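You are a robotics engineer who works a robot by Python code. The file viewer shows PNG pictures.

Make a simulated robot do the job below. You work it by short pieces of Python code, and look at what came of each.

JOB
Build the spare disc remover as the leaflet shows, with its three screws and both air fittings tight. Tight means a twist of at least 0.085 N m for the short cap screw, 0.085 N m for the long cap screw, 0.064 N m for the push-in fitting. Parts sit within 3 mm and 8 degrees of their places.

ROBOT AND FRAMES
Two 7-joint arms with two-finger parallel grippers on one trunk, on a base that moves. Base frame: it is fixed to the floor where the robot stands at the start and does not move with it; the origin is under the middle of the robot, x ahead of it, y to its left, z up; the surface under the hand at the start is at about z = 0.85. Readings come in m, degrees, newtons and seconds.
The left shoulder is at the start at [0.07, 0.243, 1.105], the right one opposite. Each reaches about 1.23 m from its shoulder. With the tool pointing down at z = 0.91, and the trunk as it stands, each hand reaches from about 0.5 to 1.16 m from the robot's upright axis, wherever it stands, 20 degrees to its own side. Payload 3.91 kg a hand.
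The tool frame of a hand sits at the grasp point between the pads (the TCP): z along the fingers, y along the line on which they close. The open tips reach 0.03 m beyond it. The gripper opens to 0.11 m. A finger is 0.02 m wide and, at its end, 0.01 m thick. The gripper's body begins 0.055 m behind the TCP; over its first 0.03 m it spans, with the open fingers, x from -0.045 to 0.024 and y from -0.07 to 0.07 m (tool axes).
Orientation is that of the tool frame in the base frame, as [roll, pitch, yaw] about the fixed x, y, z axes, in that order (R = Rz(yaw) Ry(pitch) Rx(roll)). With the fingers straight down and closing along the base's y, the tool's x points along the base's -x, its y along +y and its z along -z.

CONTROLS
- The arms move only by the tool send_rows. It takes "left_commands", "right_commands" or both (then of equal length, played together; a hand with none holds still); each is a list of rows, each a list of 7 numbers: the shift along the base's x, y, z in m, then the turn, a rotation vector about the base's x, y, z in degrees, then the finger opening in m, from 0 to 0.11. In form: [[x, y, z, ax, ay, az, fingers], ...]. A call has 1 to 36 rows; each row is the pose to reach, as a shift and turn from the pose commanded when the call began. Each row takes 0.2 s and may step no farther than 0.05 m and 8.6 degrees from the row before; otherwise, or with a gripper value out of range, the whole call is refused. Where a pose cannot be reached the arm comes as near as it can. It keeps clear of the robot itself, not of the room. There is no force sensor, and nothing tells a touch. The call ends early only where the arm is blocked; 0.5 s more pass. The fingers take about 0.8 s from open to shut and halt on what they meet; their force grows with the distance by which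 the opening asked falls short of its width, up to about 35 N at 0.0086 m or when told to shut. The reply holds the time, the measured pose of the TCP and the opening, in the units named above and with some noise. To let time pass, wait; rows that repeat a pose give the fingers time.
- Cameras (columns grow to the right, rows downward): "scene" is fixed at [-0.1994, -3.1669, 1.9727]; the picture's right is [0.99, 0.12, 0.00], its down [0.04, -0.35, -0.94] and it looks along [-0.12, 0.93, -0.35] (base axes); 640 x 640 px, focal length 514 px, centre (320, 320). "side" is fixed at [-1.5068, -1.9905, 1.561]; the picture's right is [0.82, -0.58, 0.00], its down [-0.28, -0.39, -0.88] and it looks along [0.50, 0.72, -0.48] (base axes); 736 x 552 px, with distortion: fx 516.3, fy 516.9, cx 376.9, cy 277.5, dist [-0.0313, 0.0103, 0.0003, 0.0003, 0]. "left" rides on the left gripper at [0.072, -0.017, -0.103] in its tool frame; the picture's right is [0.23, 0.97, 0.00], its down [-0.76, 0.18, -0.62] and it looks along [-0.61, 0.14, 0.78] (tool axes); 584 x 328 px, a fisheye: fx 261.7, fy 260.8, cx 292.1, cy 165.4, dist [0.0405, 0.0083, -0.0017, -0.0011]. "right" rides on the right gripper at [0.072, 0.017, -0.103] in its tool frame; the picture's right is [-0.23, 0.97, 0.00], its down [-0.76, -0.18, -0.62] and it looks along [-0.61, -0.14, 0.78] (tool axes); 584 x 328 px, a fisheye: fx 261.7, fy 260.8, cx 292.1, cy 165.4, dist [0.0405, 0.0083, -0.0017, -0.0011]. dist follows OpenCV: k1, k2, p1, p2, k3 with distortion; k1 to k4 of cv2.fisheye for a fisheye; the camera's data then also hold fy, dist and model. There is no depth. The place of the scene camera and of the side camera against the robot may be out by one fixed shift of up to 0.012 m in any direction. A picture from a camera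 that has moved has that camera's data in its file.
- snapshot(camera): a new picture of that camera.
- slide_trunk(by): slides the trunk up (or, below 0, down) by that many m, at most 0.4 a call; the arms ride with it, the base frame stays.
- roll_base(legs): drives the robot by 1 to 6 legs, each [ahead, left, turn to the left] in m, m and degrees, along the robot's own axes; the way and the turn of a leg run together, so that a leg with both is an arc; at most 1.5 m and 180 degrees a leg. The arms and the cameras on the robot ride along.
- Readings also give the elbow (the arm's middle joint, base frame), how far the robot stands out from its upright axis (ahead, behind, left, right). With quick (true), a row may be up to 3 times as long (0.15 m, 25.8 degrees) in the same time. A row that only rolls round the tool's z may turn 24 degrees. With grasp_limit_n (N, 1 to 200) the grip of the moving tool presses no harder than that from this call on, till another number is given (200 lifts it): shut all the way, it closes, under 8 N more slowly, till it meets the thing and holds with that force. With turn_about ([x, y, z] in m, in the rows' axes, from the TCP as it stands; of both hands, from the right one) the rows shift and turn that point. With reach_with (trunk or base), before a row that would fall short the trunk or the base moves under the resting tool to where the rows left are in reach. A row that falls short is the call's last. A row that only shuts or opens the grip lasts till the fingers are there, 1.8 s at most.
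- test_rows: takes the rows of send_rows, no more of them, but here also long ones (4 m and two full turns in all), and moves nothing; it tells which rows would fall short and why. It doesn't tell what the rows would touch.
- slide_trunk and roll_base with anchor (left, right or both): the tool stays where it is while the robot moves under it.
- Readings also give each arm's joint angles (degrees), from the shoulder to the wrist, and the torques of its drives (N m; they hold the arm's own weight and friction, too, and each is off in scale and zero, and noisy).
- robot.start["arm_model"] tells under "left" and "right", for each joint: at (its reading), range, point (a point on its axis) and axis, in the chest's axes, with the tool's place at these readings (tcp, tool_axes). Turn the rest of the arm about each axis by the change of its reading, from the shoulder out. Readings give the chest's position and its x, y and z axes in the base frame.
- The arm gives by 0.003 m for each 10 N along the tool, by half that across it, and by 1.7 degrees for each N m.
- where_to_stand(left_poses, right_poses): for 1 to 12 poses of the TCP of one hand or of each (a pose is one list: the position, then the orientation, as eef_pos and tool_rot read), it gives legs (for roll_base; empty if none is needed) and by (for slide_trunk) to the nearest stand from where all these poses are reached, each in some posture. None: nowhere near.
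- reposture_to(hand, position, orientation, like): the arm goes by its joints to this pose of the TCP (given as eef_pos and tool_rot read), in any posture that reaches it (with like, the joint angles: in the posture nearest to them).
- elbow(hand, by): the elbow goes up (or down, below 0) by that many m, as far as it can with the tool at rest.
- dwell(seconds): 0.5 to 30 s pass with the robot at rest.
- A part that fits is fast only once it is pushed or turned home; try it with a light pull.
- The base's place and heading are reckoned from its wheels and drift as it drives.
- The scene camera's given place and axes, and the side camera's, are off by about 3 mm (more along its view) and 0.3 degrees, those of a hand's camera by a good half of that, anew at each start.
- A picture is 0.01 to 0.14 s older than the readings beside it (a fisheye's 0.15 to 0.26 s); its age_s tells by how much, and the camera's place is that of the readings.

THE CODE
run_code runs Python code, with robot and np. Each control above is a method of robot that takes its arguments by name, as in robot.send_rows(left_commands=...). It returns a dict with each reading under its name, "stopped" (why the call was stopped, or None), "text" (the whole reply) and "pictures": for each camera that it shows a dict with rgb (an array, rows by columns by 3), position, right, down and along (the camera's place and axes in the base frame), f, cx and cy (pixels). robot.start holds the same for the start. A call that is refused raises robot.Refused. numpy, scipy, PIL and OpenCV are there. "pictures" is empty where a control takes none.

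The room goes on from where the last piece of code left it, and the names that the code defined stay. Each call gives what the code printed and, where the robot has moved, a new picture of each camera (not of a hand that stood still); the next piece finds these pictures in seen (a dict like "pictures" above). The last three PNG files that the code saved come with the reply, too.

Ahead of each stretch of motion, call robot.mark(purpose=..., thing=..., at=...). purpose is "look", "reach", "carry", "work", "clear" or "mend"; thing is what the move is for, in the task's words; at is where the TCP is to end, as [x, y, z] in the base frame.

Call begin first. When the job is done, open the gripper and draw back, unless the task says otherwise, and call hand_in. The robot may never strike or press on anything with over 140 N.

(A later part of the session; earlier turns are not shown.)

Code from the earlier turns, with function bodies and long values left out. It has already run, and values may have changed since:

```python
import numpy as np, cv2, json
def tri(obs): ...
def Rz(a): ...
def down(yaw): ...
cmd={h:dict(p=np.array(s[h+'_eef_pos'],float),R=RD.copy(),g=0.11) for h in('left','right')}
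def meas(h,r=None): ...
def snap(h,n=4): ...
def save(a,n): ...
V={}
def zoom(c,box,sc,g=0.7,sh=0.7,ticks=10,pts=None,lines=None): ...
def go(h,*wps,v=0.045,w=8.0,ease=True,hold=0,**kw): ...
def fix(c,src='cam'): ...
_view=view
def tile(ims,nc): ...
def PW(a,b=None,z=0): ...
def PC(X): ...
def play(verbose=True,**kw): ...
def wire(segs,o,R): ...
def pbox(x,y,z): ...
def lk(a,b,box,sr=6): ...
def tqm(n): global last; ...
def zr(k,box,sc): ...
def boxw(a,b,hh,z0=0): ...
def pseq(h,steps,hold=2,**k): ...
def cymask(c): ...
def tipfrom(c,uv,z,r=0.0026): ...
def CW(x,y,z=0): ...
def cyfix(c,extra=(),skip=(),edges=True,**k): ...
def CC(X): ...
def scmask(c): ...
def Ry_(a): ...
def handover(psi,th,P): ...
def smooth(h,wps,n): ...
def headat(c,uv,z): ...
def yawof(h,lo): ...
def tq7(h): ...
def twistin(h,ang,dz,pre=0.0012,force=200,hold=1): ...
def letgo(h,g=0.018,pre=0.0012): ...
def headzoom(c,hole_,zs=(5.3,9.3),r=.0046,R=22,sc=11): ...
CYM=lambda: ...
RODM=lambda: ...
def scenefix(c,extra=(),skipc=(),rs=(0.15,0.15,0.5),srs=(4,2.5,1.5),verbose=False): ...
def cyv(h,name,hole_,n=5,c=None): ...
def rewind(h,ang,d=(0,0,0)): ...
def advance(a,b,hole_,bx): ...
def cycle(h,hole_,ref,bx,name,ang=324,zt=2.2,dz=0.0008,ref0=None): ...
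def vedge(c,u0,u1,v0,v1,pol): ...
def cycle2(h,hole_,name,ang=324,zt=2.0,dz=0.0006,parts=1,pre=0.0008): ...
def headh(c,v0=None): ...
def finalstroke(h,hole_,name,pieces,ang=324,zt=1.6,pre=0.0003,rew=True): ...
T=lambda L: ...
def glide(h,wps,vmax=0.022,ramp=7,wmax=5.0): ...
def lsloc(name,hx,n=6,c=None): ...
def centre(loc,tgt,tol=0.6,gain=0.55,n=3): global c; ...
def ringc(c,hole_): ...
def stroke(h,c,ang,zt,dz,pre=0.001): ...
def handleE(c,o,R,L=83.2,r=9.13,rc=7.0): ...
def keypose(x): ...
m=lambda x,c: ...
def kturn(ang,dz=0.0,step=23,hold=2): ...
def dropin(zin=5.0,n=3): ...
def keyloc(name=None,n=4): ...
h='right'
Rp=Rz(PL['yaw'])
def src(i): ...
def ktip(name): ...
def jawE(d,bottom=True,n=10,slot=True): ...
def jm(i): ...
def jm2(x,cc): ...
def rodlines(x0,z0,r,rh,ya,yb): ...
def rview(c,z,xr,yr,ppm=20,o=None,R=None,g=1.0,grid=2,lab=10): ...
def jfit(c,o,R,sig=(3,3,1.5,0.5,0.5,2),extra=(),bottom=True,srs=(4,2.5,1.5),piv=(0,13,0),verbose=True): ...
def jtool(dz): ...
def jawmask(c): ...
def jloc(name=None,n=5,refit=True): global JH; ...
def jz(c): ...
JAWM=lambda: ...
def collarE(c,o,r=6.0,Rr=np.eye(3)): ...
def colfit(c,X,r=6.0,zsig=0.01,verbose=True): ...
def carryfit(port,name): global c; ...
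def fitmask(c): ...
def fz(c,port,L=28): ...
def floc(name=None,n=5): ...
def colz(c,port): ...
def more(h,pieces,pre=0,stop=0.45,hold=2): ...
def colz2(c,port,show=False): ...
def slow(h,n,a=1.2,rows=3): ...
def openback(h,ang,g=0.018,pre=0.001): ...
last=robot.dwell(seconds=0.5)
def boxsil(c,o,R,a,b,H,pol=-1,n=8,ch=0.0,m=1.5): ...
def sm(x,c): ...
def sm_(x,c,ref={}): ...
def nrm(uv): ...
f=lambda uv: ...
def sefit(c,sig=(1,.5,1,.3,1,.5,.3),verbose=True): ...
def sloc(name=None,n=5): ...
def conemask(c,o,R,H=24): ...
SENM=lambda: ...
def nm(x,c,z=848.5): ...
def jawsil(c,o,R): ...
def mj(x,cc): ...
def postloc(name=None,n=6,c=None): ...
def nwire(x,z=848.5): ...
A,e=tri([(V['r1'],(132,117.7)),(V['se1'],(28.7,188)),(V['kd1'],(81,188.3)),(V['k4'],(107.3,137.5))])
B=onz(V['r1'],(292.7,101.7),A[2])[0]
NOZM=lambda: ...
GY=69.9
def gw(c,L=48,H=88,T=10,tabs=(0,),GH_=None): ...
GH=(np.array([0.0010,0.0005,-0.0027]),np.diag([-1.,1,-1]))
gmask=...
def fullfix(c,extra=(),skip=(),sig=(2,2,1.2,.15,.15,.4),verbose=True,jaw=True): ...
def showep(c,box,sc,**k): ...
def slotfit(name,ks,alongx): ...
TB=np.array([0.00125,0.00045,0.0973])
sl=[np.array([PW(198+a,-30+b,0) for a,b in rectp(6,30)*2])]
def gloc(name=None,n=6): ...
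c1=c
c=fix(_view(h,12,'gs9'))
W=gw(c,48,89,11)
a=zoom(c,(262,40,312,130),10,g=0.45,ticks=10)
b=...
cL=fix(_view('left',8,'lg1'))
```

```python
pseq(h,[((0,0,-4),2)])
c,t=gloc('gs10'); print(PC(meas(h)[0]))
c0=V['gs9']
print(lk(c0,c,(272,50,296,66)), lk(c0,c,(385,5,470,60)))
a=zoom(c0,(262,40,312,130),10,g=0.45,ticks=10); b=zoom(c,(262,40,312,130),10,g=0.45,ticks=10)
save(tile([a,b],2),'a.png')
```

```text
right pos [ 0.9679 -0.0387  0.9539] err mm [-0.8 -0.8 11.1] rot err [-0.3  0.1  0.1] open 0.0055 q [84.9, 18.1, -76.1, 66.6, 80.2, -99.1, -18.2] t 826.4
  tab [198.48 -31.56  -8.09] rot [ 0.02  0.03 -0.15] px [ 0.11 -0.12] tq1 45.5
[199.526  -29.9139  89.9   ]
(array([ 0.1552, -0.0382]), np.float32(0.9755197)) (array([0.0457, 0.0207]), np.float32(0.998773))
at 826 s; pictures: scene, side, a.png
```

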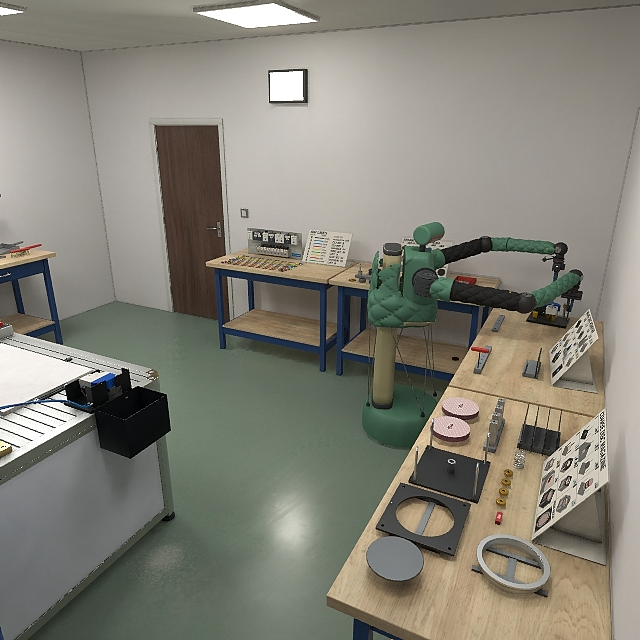

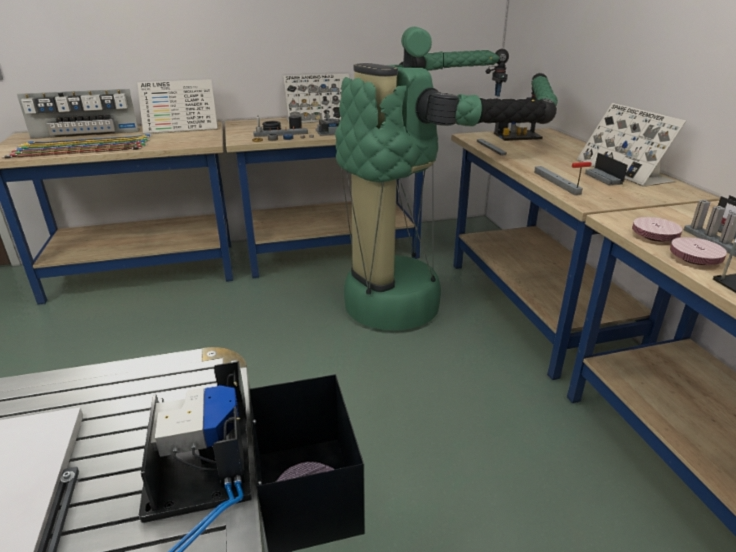

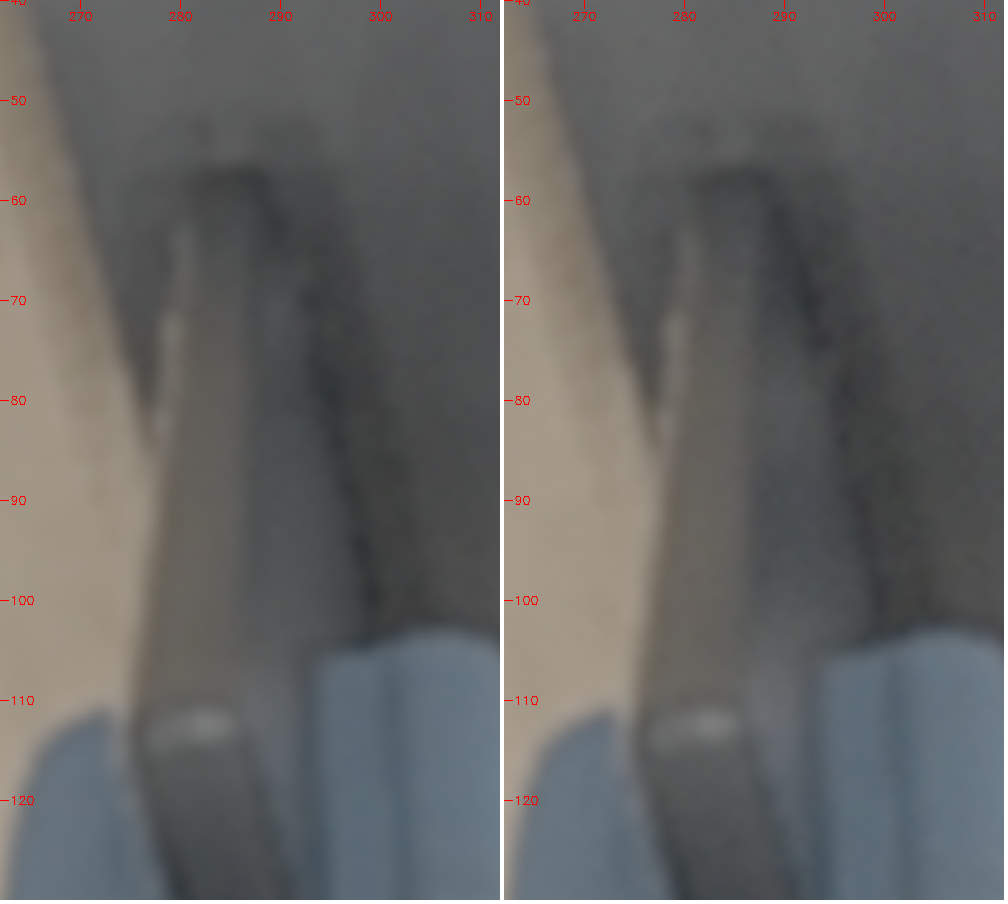

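```python
import sys
hits=[i for i in range(200,400) if 'guard' in src(i) or 'GH' in src(i) or "'gs" in src(i)]
print(hits)
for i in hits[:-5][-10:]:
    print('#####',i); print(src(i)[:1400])
save(tile([zoom(V[k],(100,0,500,220),2,ticks=0) for k in ['gs1','gs2','gs3','gs4']],2),'a.png')
save(tile([zoom(V[k],(230,20,350,150),6,g=0.5,ticks=10) for k in ['gs5','gs6']],2),'b.png')
```

```text
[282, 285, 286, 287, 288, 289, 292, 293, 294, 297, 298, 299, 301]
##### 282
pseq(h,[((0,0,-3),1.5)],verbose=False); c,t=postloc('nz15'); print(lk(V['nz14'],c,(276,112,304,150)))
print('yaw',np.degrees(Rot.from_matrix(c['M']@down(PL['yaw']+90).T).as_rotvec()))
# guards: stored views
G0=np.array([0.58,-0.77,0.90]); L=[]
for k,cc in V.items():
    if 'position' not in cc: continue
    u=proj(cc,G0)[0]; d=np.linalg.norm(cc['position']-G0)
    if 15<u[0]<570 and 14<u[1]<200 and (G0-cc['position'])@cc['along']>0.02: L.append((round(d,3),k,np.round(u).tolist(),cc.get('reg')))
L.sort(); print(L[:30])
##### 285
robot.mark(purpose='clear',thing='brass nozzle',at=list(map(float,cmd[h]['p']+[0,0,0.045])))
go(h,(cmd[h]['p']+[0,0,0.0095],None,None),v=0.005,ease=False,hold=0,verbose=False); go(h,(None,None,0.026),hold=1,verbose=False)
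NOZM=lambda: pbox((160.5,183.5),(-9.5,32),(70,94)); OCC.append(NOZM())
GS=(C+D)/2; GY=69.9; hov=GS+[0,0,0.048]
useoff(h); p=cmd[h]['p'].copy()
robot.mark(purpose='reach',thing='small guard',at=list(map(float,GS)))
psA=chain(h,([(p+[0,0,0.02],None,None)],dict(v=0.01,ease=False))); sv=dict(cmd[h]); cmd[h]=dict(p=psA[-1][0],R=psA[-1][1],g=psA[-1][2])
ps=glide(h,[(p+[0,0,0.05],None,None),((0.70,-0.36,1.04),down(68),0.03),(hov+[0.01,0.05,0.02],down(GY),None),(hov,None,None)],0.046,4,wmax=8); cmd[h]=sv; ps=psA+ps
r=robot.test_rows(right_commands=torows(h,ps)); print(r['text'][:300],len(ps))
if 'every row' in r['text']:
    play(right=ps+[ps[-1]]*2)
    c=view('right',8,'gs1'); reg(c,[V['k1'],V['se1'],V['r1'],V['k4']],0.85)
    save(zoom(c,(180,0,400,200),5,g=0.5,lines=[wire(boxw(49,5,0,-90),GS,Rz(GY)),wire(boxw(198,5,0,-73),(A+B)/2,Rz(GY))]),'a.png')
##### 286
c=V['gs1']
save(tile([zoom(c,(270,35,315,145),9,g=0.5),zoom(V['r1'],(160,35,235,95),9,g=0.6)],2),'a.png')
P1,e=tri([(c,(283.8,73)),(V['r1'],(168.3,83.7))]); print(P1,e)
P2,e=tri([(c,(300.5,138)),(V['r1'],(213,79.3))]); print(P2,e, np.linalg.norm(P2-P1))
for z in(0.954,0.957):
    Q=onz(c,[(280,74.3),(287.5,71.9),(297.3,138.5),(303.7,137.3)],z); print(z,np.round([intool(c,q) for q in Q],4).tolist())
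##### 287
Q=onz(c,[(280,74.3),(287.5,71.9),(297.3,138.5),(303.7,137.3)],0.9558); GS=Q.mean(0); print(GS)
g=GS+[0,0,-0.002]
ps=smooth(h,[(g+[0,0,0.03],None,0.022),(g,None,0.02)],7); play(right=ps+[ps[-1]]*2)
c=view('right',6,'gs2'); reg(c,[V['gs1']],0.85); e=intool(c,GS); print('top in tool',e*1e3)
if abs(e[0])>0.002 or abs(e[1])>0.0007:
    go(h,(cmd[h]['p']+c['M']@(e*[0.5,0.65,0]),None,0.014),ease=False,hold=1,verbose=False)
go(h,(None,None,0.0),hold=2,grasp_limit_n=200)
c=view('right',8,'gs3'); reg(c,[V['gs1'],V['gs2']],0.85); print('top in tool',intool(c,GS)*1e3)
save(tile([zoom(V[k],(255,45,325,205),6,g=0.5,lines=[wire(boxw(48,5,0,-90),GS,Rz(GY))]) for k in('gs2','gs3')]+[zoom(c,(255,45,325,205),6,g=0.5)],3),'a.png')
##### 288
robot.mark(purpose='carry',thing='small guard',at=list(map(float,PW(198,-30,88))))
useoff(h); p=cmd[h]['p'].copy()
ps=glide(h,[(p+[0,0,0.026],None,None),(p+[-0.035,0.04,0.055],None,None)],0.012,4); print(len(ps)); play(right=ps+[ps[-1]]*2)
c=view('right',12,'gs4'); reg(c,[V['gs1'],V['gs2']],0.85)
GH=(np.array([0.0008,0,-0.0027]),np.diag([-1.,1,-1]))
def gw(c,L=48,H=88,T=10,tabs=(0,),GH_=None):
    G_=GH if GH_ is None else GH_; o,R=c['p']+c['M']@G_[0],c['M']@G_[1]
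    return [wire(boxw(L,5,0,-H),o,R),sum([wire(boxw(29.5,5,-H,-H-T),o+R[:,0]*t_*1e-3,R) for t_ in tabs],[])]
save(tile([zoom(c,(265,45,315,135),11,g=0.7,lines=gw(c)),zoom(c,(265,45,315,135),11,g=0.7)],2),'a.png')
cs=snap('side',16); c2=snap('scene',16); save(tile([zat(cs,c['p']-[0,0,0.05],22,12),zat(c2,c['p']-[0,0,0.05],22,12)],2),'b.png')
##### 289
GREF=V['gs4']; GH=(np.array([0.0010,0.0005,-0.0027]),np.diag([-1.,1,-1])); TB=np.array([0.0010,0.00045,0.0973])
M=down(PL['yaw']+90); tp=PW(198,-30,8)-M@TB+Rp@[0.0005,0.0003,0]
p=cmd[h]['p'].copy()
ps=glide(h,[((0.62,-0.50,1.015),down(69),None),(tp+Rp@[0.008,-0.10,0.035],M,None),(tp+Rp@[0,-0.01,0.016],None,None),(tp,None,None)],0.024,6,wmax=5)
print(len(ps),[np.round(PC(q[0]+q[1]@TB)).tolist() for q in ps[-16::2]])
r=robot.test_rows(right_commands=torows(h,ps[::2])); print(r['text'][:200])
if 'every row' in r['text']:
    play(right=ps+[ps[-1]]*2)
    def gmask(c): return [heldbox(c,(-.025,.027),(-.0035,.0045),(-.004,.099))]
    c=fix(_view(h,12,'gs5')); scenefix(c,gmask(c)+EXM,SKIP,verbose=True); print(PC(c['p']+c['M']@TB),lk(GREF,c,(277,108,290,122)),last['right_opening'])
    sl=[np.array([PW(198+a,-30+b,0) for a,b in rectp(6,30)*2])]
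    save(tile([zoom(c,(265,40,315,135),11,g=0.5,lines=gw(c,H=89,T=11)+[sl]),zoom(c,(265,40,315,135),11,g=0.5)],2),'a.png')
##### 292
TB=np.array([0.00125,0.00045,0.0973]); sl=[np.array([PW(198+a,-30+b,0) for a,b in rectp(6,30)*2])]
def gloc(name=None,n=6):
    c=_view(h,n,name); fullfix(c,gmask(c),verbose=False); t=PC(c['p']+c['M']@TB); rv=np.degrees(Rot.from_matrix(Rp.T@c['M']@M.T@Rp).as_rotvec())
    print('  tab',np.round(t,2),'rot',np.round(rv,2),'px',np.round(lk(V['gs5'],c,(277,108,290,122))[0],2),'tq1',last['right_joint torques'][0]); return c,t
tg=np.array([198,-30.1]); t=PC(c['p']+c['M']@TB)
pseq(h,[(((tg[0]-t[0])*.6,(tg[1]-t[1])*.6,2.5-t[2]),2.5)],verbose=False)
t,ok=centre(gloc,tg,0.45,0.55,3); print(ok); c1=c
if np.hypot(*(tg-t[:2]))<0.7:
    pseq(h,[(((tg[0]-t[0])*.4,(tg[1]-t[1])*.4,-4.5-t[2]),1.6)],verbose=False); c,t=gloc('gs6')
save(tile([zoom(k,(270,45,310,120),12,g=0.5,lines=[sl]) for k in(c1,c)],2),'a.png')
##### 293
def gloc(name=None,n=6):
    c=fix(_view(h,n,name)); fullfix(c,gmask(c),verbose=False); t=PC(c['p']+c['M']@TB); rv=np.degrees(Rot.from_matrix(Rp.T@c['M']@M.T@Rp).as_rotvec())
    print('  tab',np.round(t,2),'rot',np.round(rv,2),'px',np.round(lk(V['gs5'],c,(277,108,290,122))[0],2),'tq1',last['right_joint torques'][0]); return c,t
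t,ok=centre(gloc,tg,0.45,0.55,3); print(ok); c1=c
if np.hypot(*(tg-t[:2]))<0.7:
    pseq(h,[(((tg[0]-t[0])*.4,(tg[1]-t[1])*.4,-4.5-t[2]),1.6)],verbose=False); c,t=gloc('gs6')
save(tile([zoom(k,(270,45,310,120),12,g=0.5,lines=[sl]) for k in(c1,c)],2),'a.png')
at 826 s; pictures: a.png, b.png
```

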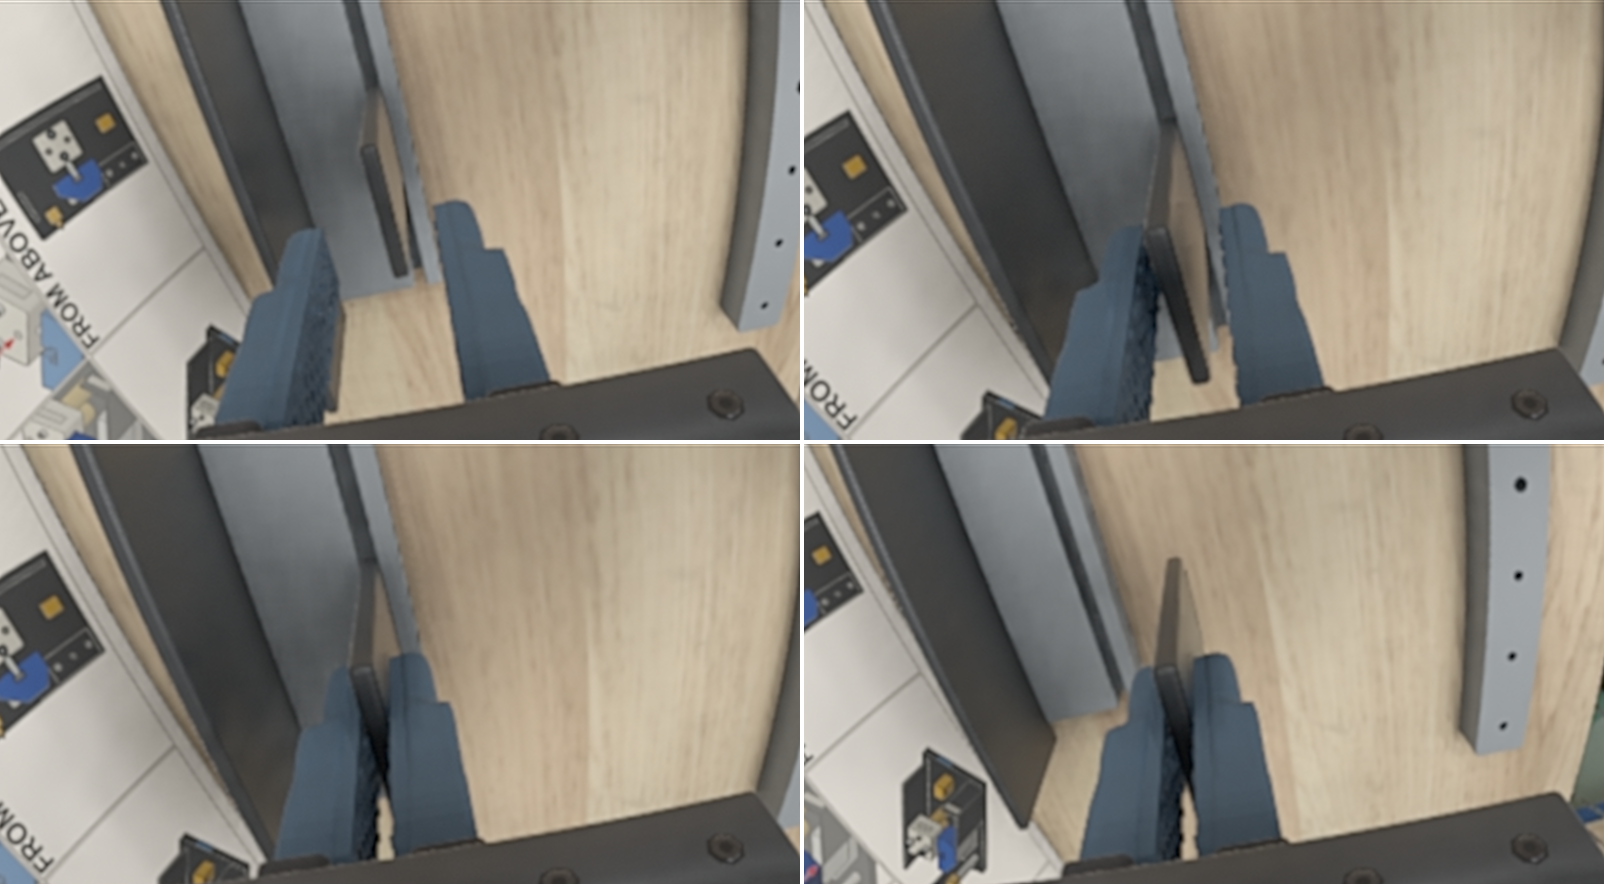

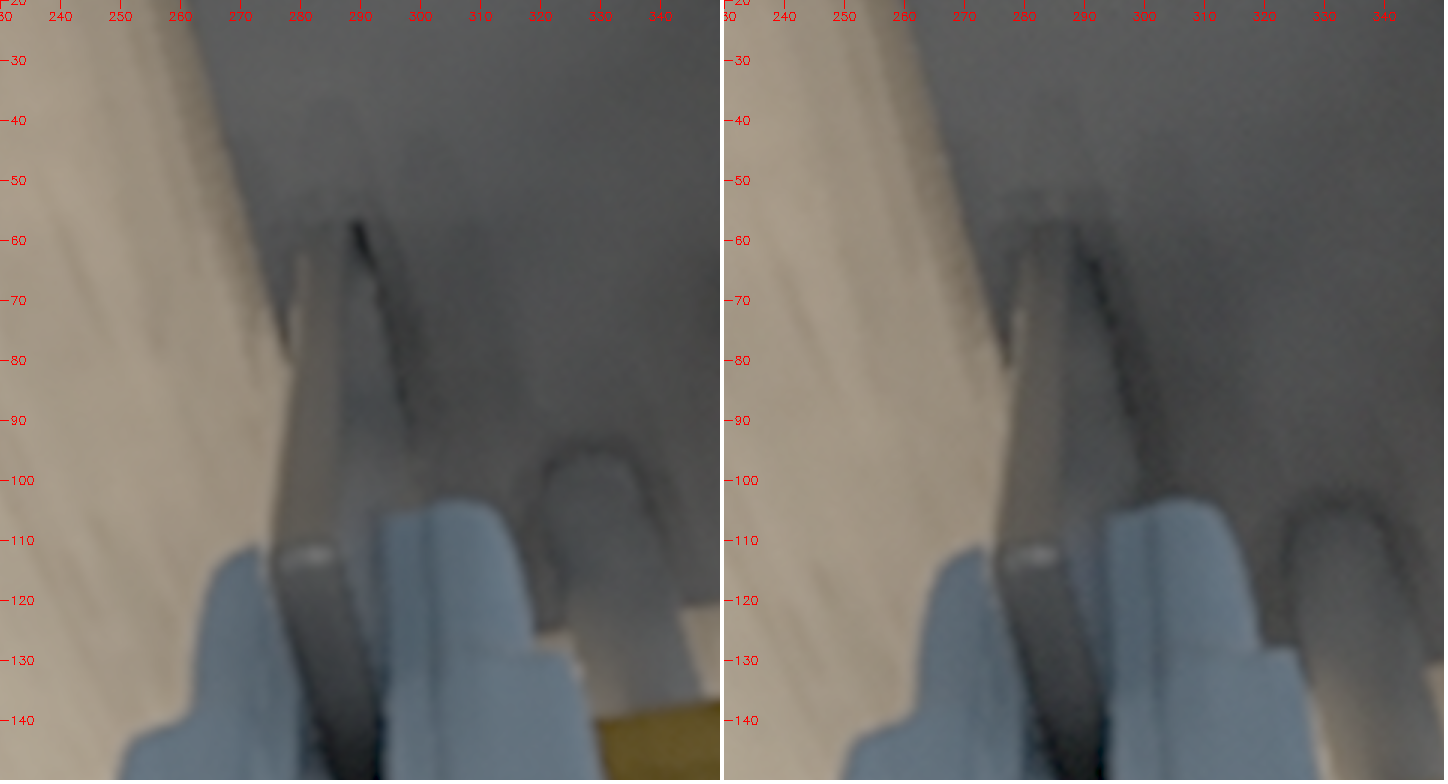

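```python
z0=meas(h)[0][2]
print('cmd-meas',(cmd[h]['p'][2]-z0)*1e3)
pseq(h,[((0,0,10),5),((0,0,14.5),2.3)])
c,t=gloc('gs11'); print(PC(meas(h)[0]),(meas(h)[0][2]-z0)*1e3)
print(lk(V['gs10'],c,(272,50,296,66)), lk(V['gs10'],c,(385,5,470,60)))
tqm(2)
```

```text
cmd-meas -11.092689885873641
right pos [ 0.9677 -0.0382  0.9569] err mm [-1.  -0.3 -0.4] rot err [-0.3  0.3  0.2] open 0.0055 q [85.2, 18.2, -75.9, 67.0, 80.2, -99.6, -17.9] t 827.9
  tab [197.86 -31.5   -4.78] rot [-0.25  0.16 -0.13] px [-0.03 -0.18] tq1 62.8
[199.1347 -29.5439  92.9   ] 3.0000000000000027
(array([0.0174, 0.2181]), np.float32(0.95739746)) (array([-3.7136, -2.718 ]), np.float32(0.8911064))
tq7 -0.170 +- 0.014 lag first [-0.01  0.2 ] last [-0.02  0.2 ] mean [-0.015  0.2  ] q7 -17.9
at 829 s; pictures: scene, right, side
```

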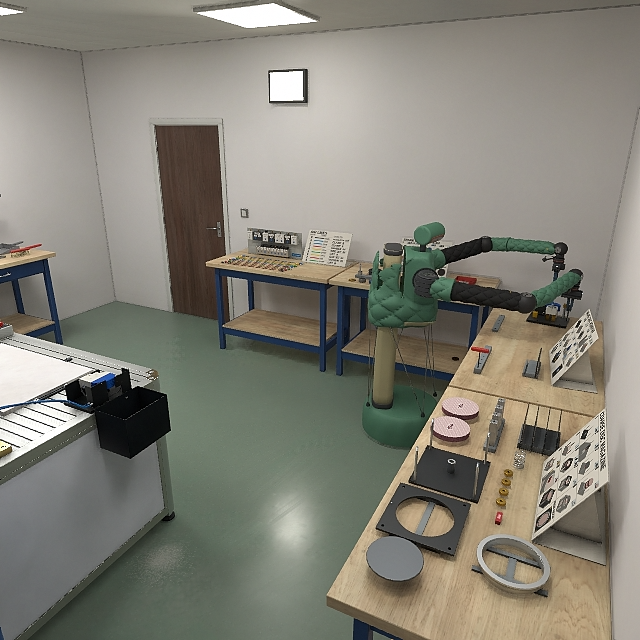

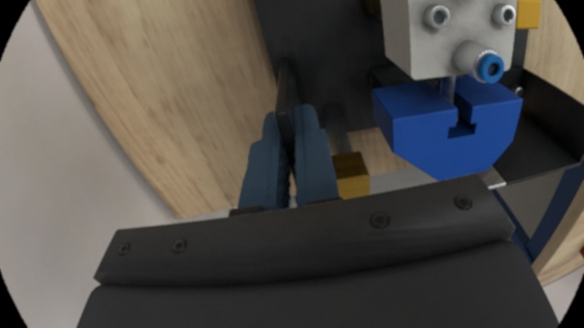

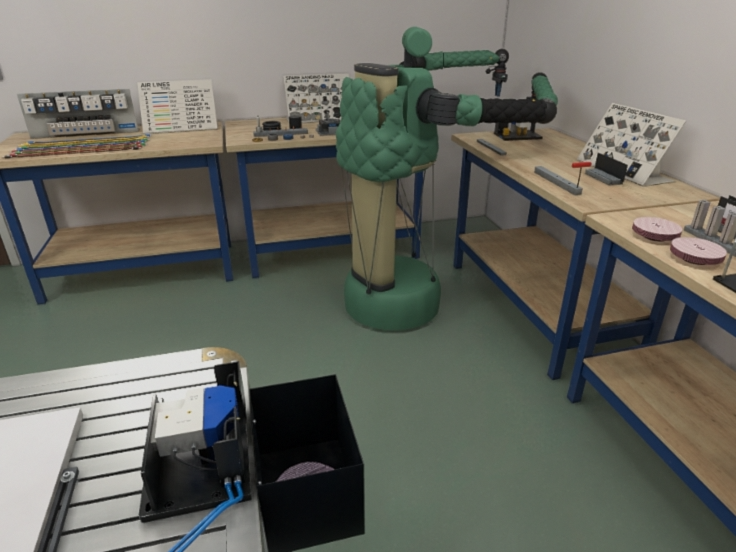

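```python
for i,k in enumerate(['l1','l2','l3']):
    save(zr(k,(0,0,584,328),2.5),'l%d.png'%i)
```

```text
at 829 s; pictures: l0.png, l1.png, l2.png
```

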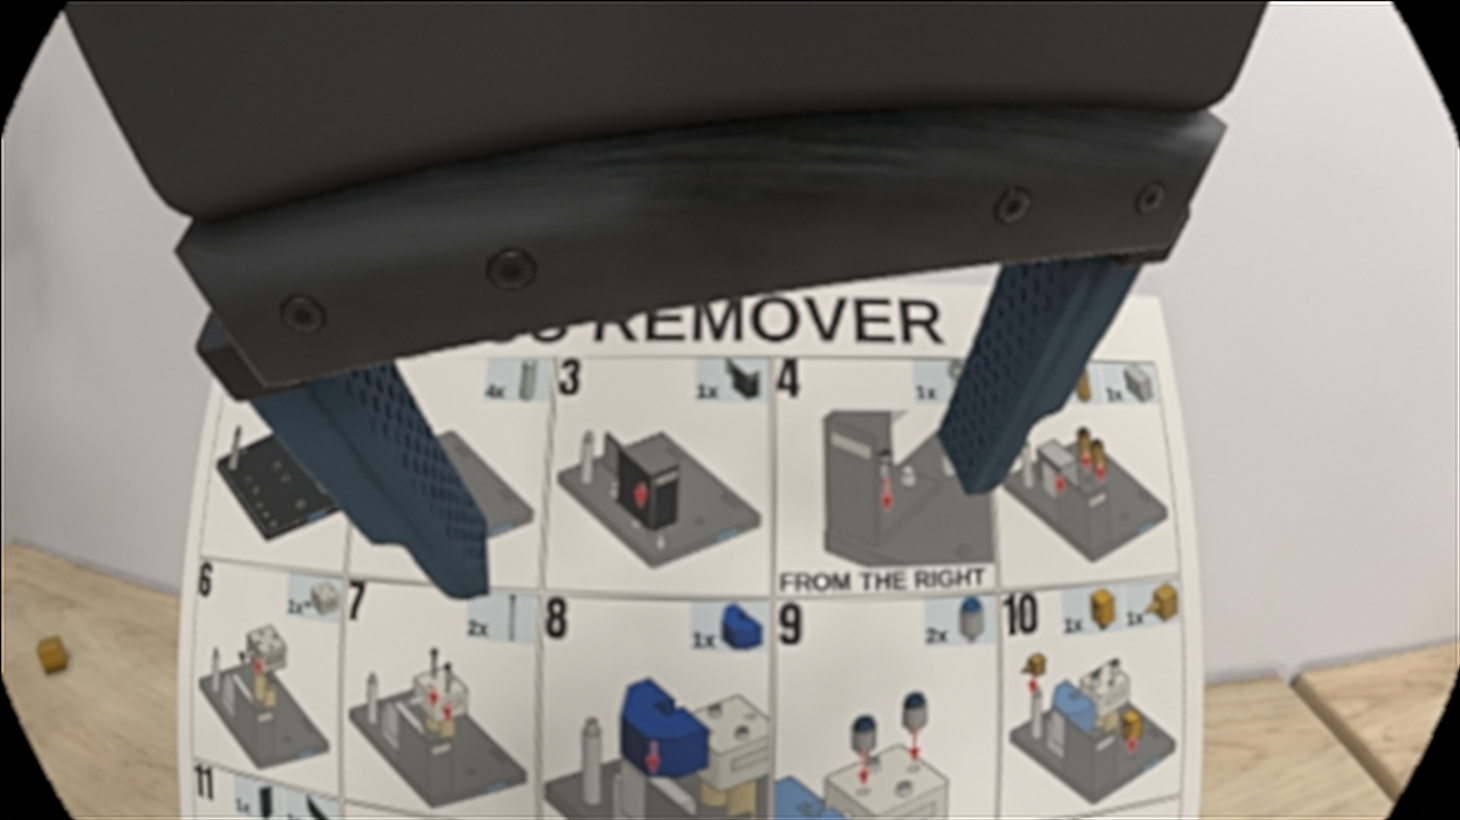

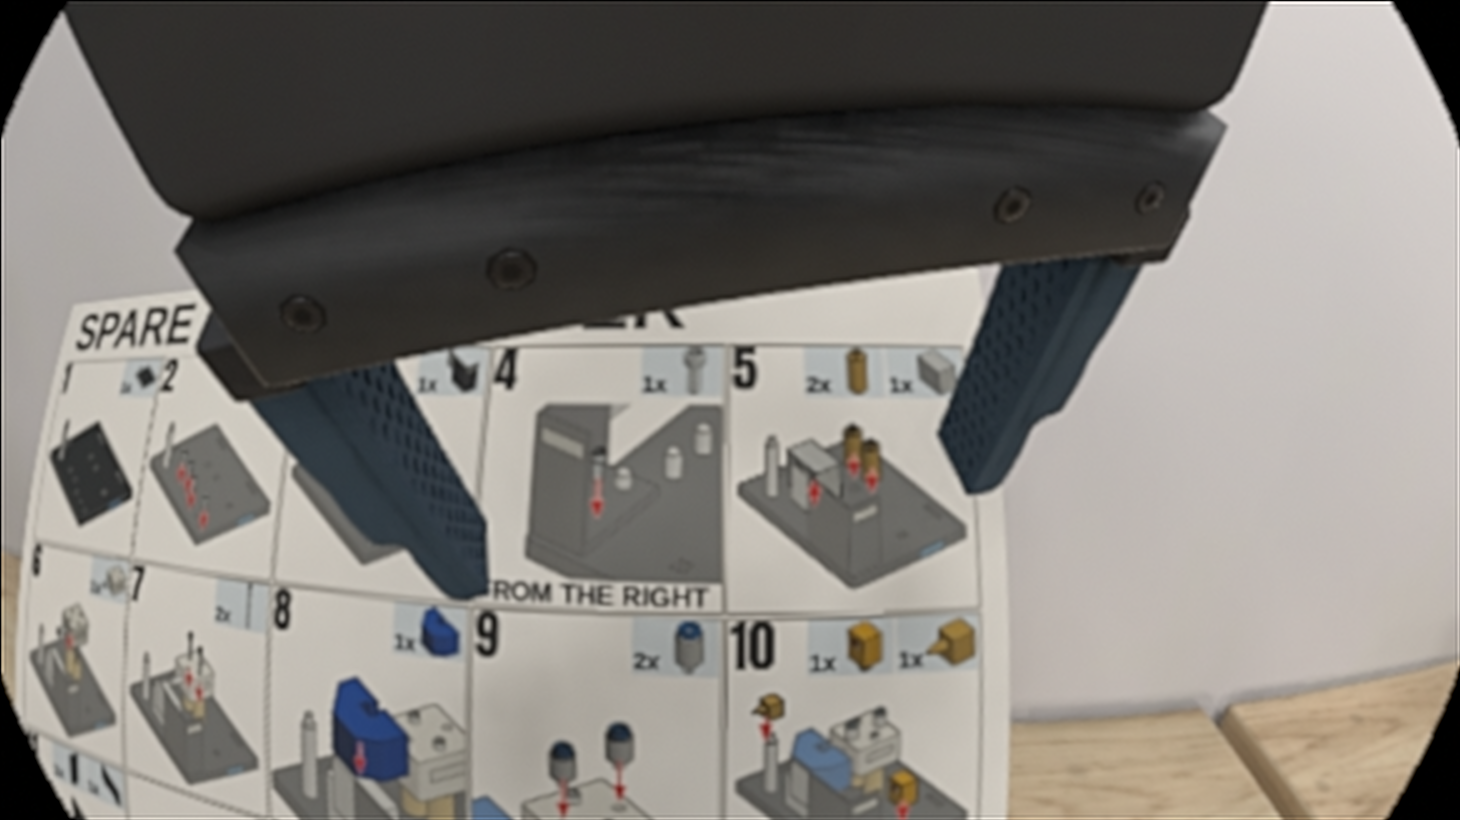

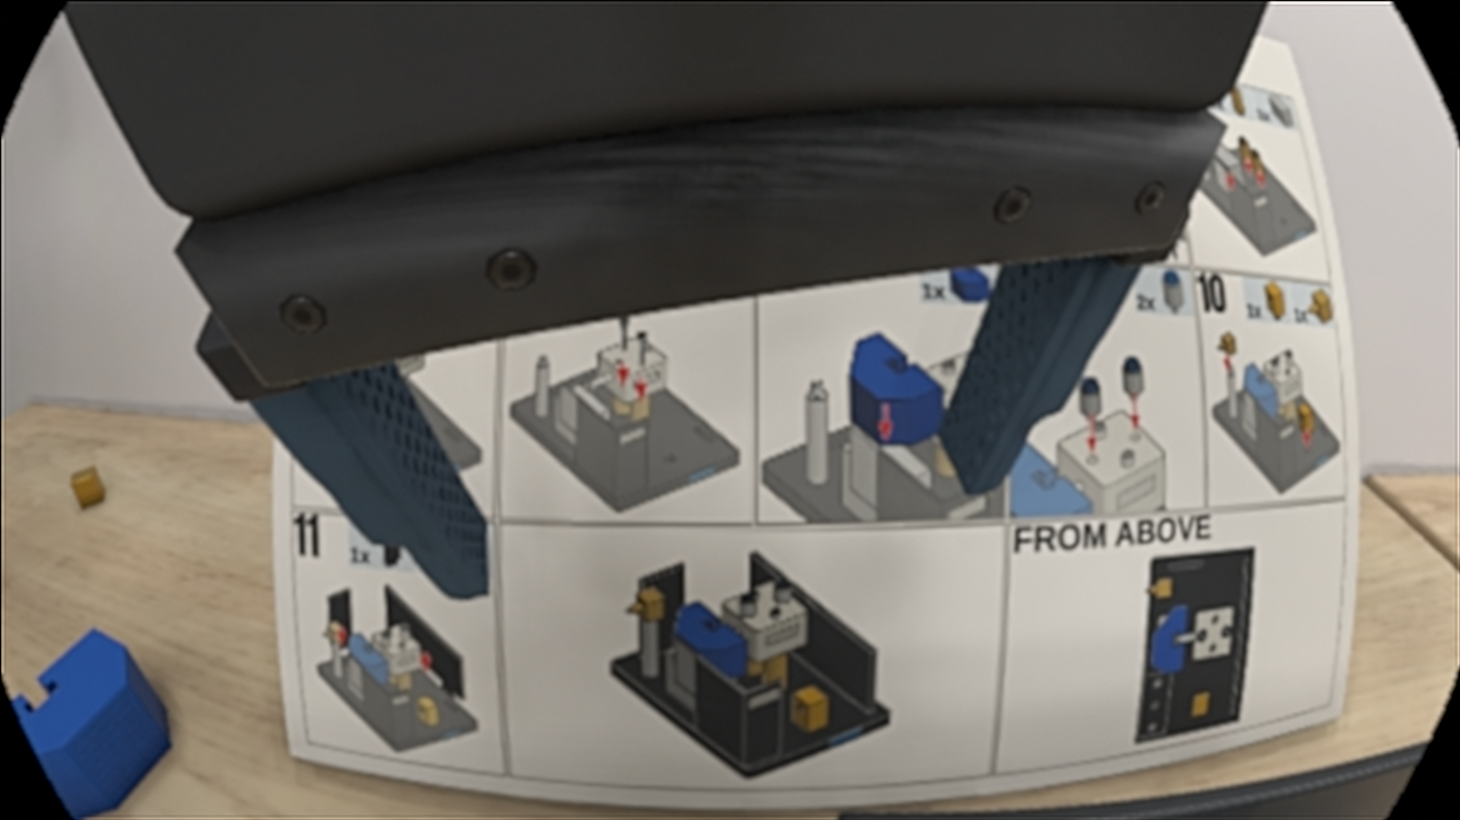

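```python
robot.mark(purpose='work',thing='small guard',at=list(map(float,meas(h)[0]-[0,0,0.003])))
pseq(h,[((0,0,-5),2.5),((0,0,-20),3.8)])
c,t=gloc('gs12'); print(PC(meas(h)[0]),(meas(h)[0][2]-z0)*1e3)
print(lk(V['gs10'],c,(272,50,296,66)), lk(V['gs10'],c,(385,5,470,60)))
```

```text
right pos [ 0.9677 -0.039   0.9539] err mm [-1.  -1.1 16.6] rot err [-0.1 -0.   0.1] open 0.0055 q [84.6, 18.0, -75.7, 66.5, 79.7, -99.1, -18.4] t 830.8
  tab [198.28 -31.43  -8.22] rot [ 0.05 -0.22 -0.15] px [0.01 0.  ] tq1 34.1
[199.4702 -30.2701  89.9   ] 0.0
(array([-0.4166,  0.2231]), np.float32(0.9152377)) (array([-0.5077,  0.2465]), np.float32(0.9686887))
at 831 s; pictures: scene, right, side
```

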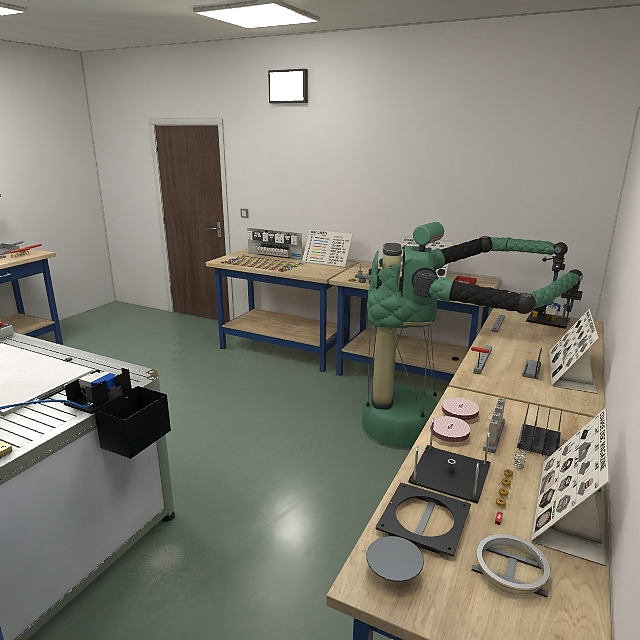

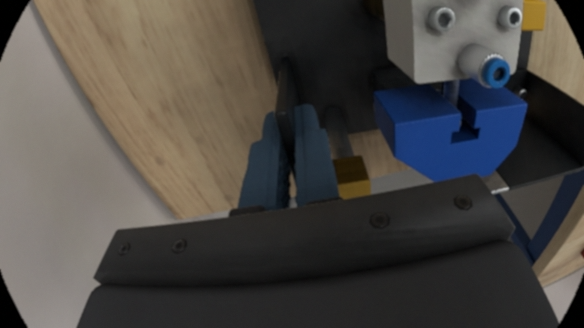

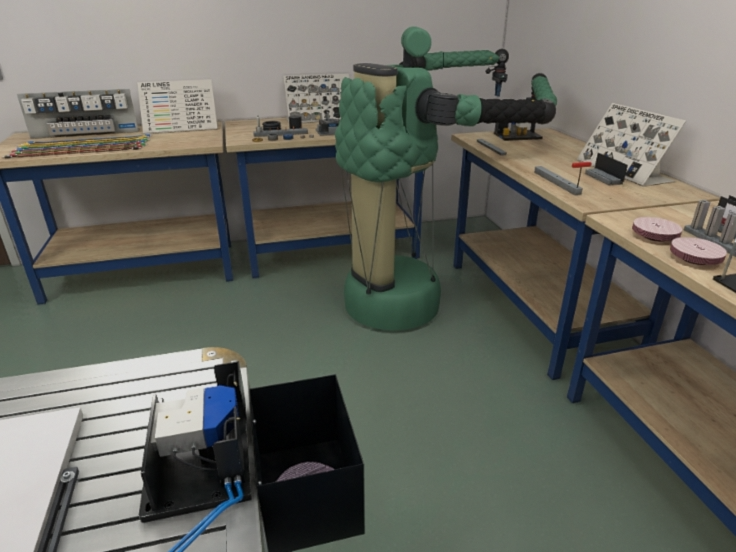

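```python
print(A,B)
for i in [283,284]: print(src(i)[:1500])
cs=snap('side',12); c2=snap('scene',12)
save(tile([zoom(cs,(560,100,700,215),6,g=0.8,ticks=20),zoom(c2,(505,295,620,410),6,g=0.8,ticks=20)],2),'a.png')
save(tile([zoom(V[k],(100,0,420,220),2.5,ticks=20,lines=[wire(boxw(198,5,0,-76),(A+B)/2,Rz(GY))]) for k in ['gs1','gs2','gs4','r1']],2),'b.png')
```

```text
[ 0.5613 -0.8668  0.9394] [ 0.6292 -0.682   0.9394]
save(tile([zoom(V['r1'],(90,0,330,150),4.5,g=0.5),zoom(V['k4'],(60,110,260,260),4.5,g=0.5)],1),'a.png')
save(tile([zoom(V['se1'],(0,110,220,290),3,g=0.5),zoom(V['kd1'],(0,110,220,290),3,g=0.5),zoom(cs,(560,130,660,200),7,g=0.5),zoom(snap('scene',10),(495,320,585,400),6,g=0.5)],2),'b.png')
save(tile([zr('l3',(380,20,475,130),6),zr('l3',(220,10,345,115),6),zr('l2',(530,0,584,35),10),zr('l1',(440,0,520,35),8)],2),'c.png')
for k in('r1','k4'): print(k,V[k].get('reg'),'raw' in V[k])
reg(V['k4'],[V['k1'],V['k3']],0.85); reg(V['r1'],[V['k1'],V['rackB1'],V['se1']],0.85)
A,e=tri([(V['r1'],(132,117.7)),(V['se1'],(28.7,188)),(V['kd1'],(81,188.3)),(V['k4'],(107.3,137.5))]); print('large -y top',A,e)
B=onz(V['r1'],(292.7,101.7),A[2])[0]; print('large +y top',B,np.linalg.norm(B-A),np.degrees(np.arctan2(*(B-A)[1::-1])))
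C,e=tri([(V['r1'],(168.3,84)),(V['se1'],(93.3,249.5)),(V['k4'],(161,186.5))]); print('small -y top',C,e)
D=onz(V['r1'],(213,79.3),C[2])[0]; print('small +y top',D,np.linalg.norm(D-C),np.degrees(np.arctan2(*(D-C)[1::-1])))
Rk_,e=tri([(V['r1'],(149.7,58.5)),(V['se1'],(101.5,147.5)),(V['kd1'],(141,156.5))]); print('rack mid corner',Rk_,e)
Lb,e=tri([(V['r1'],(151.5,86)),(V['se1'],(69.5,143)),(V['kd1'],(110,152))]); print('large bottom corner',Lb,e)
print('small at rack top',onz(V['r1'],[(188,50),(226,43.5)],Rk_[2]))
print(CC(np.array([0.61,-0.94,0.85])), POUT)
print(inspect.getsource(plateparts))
at 831 s; pictures: a.png, b.png
```

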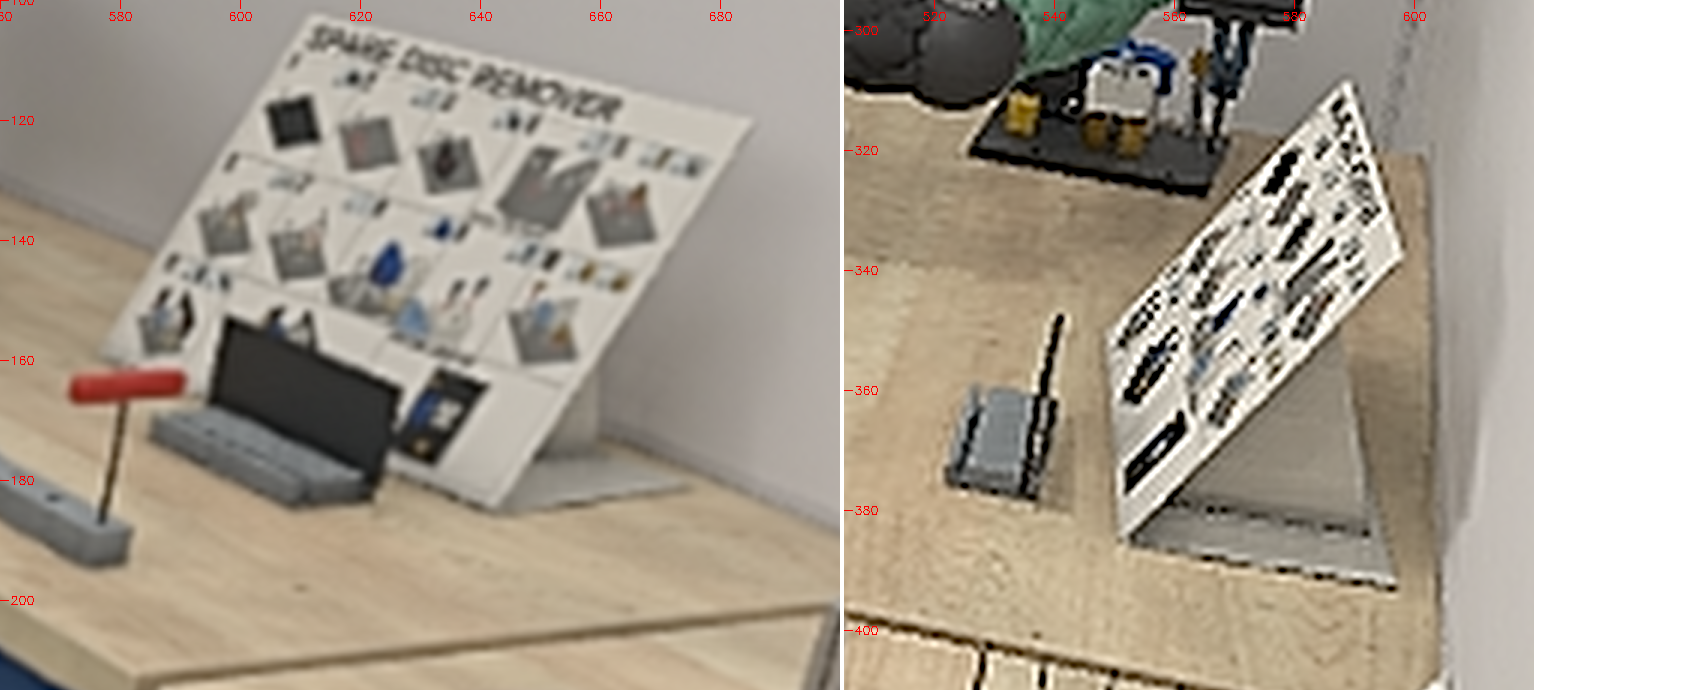

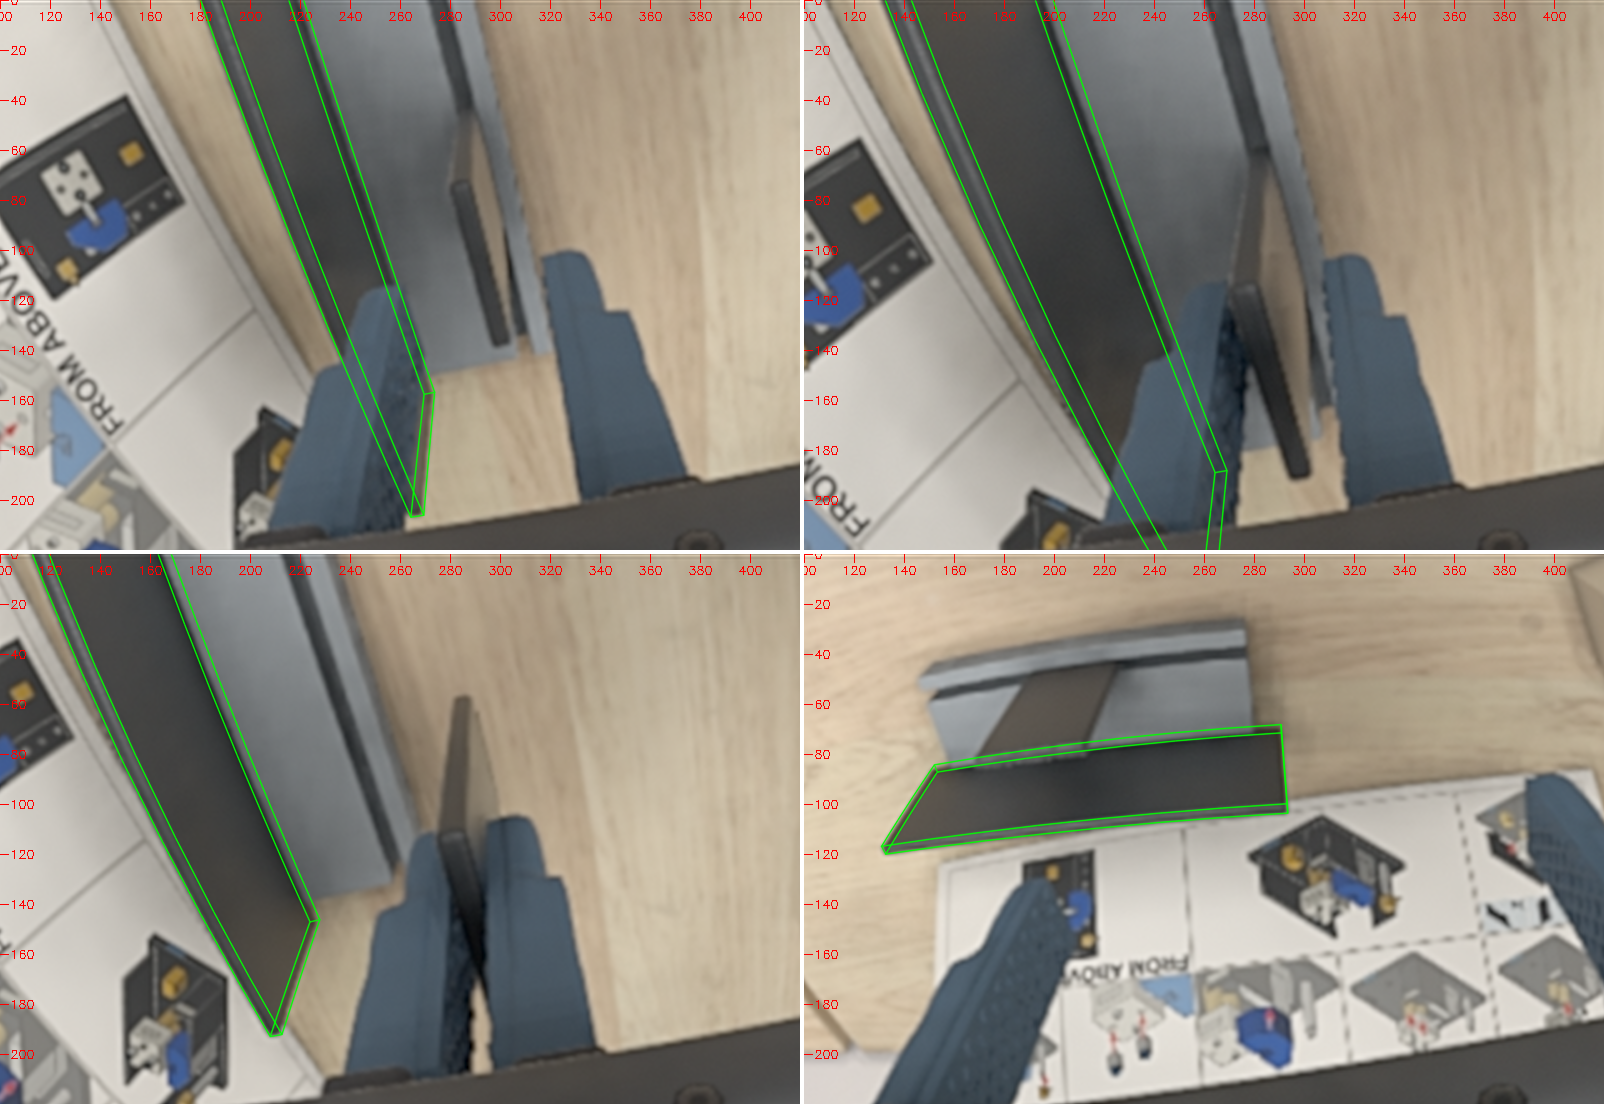

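```python
LF=[]
for us,uc in [((611.5,102.5),(589,308.5)),((686,120),(598.3,338.5)),((643.5,185),(551,385)),((576.5,160),(548.5,350))]:
    P,e=tri([(cs,us),(c2,uc)]); LF.append(P); print(np.round(P,3),e)
LF=np.array(LF); n=np.cross(LF[1]-LF[0],LF[3]-LF[0]); n/=np.linalg.norm(n); n*=np.sign(n[2]); print(n)
dG=(B-A)/np.linalg.norm(B-A); GL=(A+B)/2; gp=GL-0.032*dG; print(gp,np.degrees(np.arctan2(dG[1],dG[0])))
Mg=down(GY)
for q in [(0,-0.02,0.03),(0,-0.07,-0.055),(0,0.07,-0.055),(0,-0.09,-0.12),(-0.13,0,0.08)]:
    print(q,np.round((gp+Mg@np.array(q)-LF[0])@n,3))
```

```text
[ 0.842 -0.574  1.122] [array([0.2, 1.7]), array([ 0.1, -1.6])]
[ 0.742 -0.977  1.122] [array([0.2, 2.2]), array([ 0.1, -2. ])]
[ 0.594 -0.945  0.868] [array([0.2, 1.7]), array([ 0.2, -1.6])]
[ 0.694 -0.54   0.867] [array([0.1, 0.8]), array([ 0.1, -0.7])]
[-0.8354  0.2072  0.509 ]
[ 0.5842 -0.8045  0.9394] 69.82536240199025
(0, -0.02, 0.03) 0.042
(0, -0.07, -0.055) 0.043
(0, 0.07, -0.055) 0.162
(0, -0.09, -0.12) 0.058
(-0.13, 0, 0.08) 0.022
at 831 s; pictures: none, as the robot has not moved
```

```python
robot.mark(purpose='clear',thing='small guard',at=list(map(float,meas(h)[0]+[0,0,0.05])))
pm=meas(h)[0]
go(h,(cmd[h]['p']+[-0.0003,-0.0003,0.015],None,None),v=0.0075,ease=False,hold=0,verbose=False); go(h,(None,None,0.02),hold=1,verbose=False)
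p=cmd[h]['p'].copy()
ps=smooth(h,[(p+[0,0,0.052],None,None)],6); play(right=ps+[ps[-1]]*1)
SGM=pbox((194.5,201.5),(-55,-5),(0,93)); 
c=fix(_view(h,10,'gs13')); fullfix(c,[SGM],verbose=True); print(PC(c['p']))
SGW=wire(boxw(5,48,0,-92),PW(198,-30,92),Rp)
save(tile([zoom(c,(262,25,322,150),8,g=0.5,lines=[SGW]),zoom(c,(262,25,322,150),8,g=0.5)],2),'a.png')
```

```text
right pos [ 0.9694 -0.037   1.0056] err mm [1.  1.2 1.3] rot err [-0.   0.1  0.2] open 0.0202 q [88.1, 17.7, -74.9, 66.0, 81.7, -102.0, -18.3] t 834.1
mfit [-1.35 -0.43 -0.87  0.23  0.04 -0.16] 
  sd [0.36 0.37 0.23 0.1  0.08 0.13] n [15, 13, 48] med 0.12 out 2
[200.1695 -29.2995 141.1791]
at 834 s; pictures: scene, right, side, a.png
```

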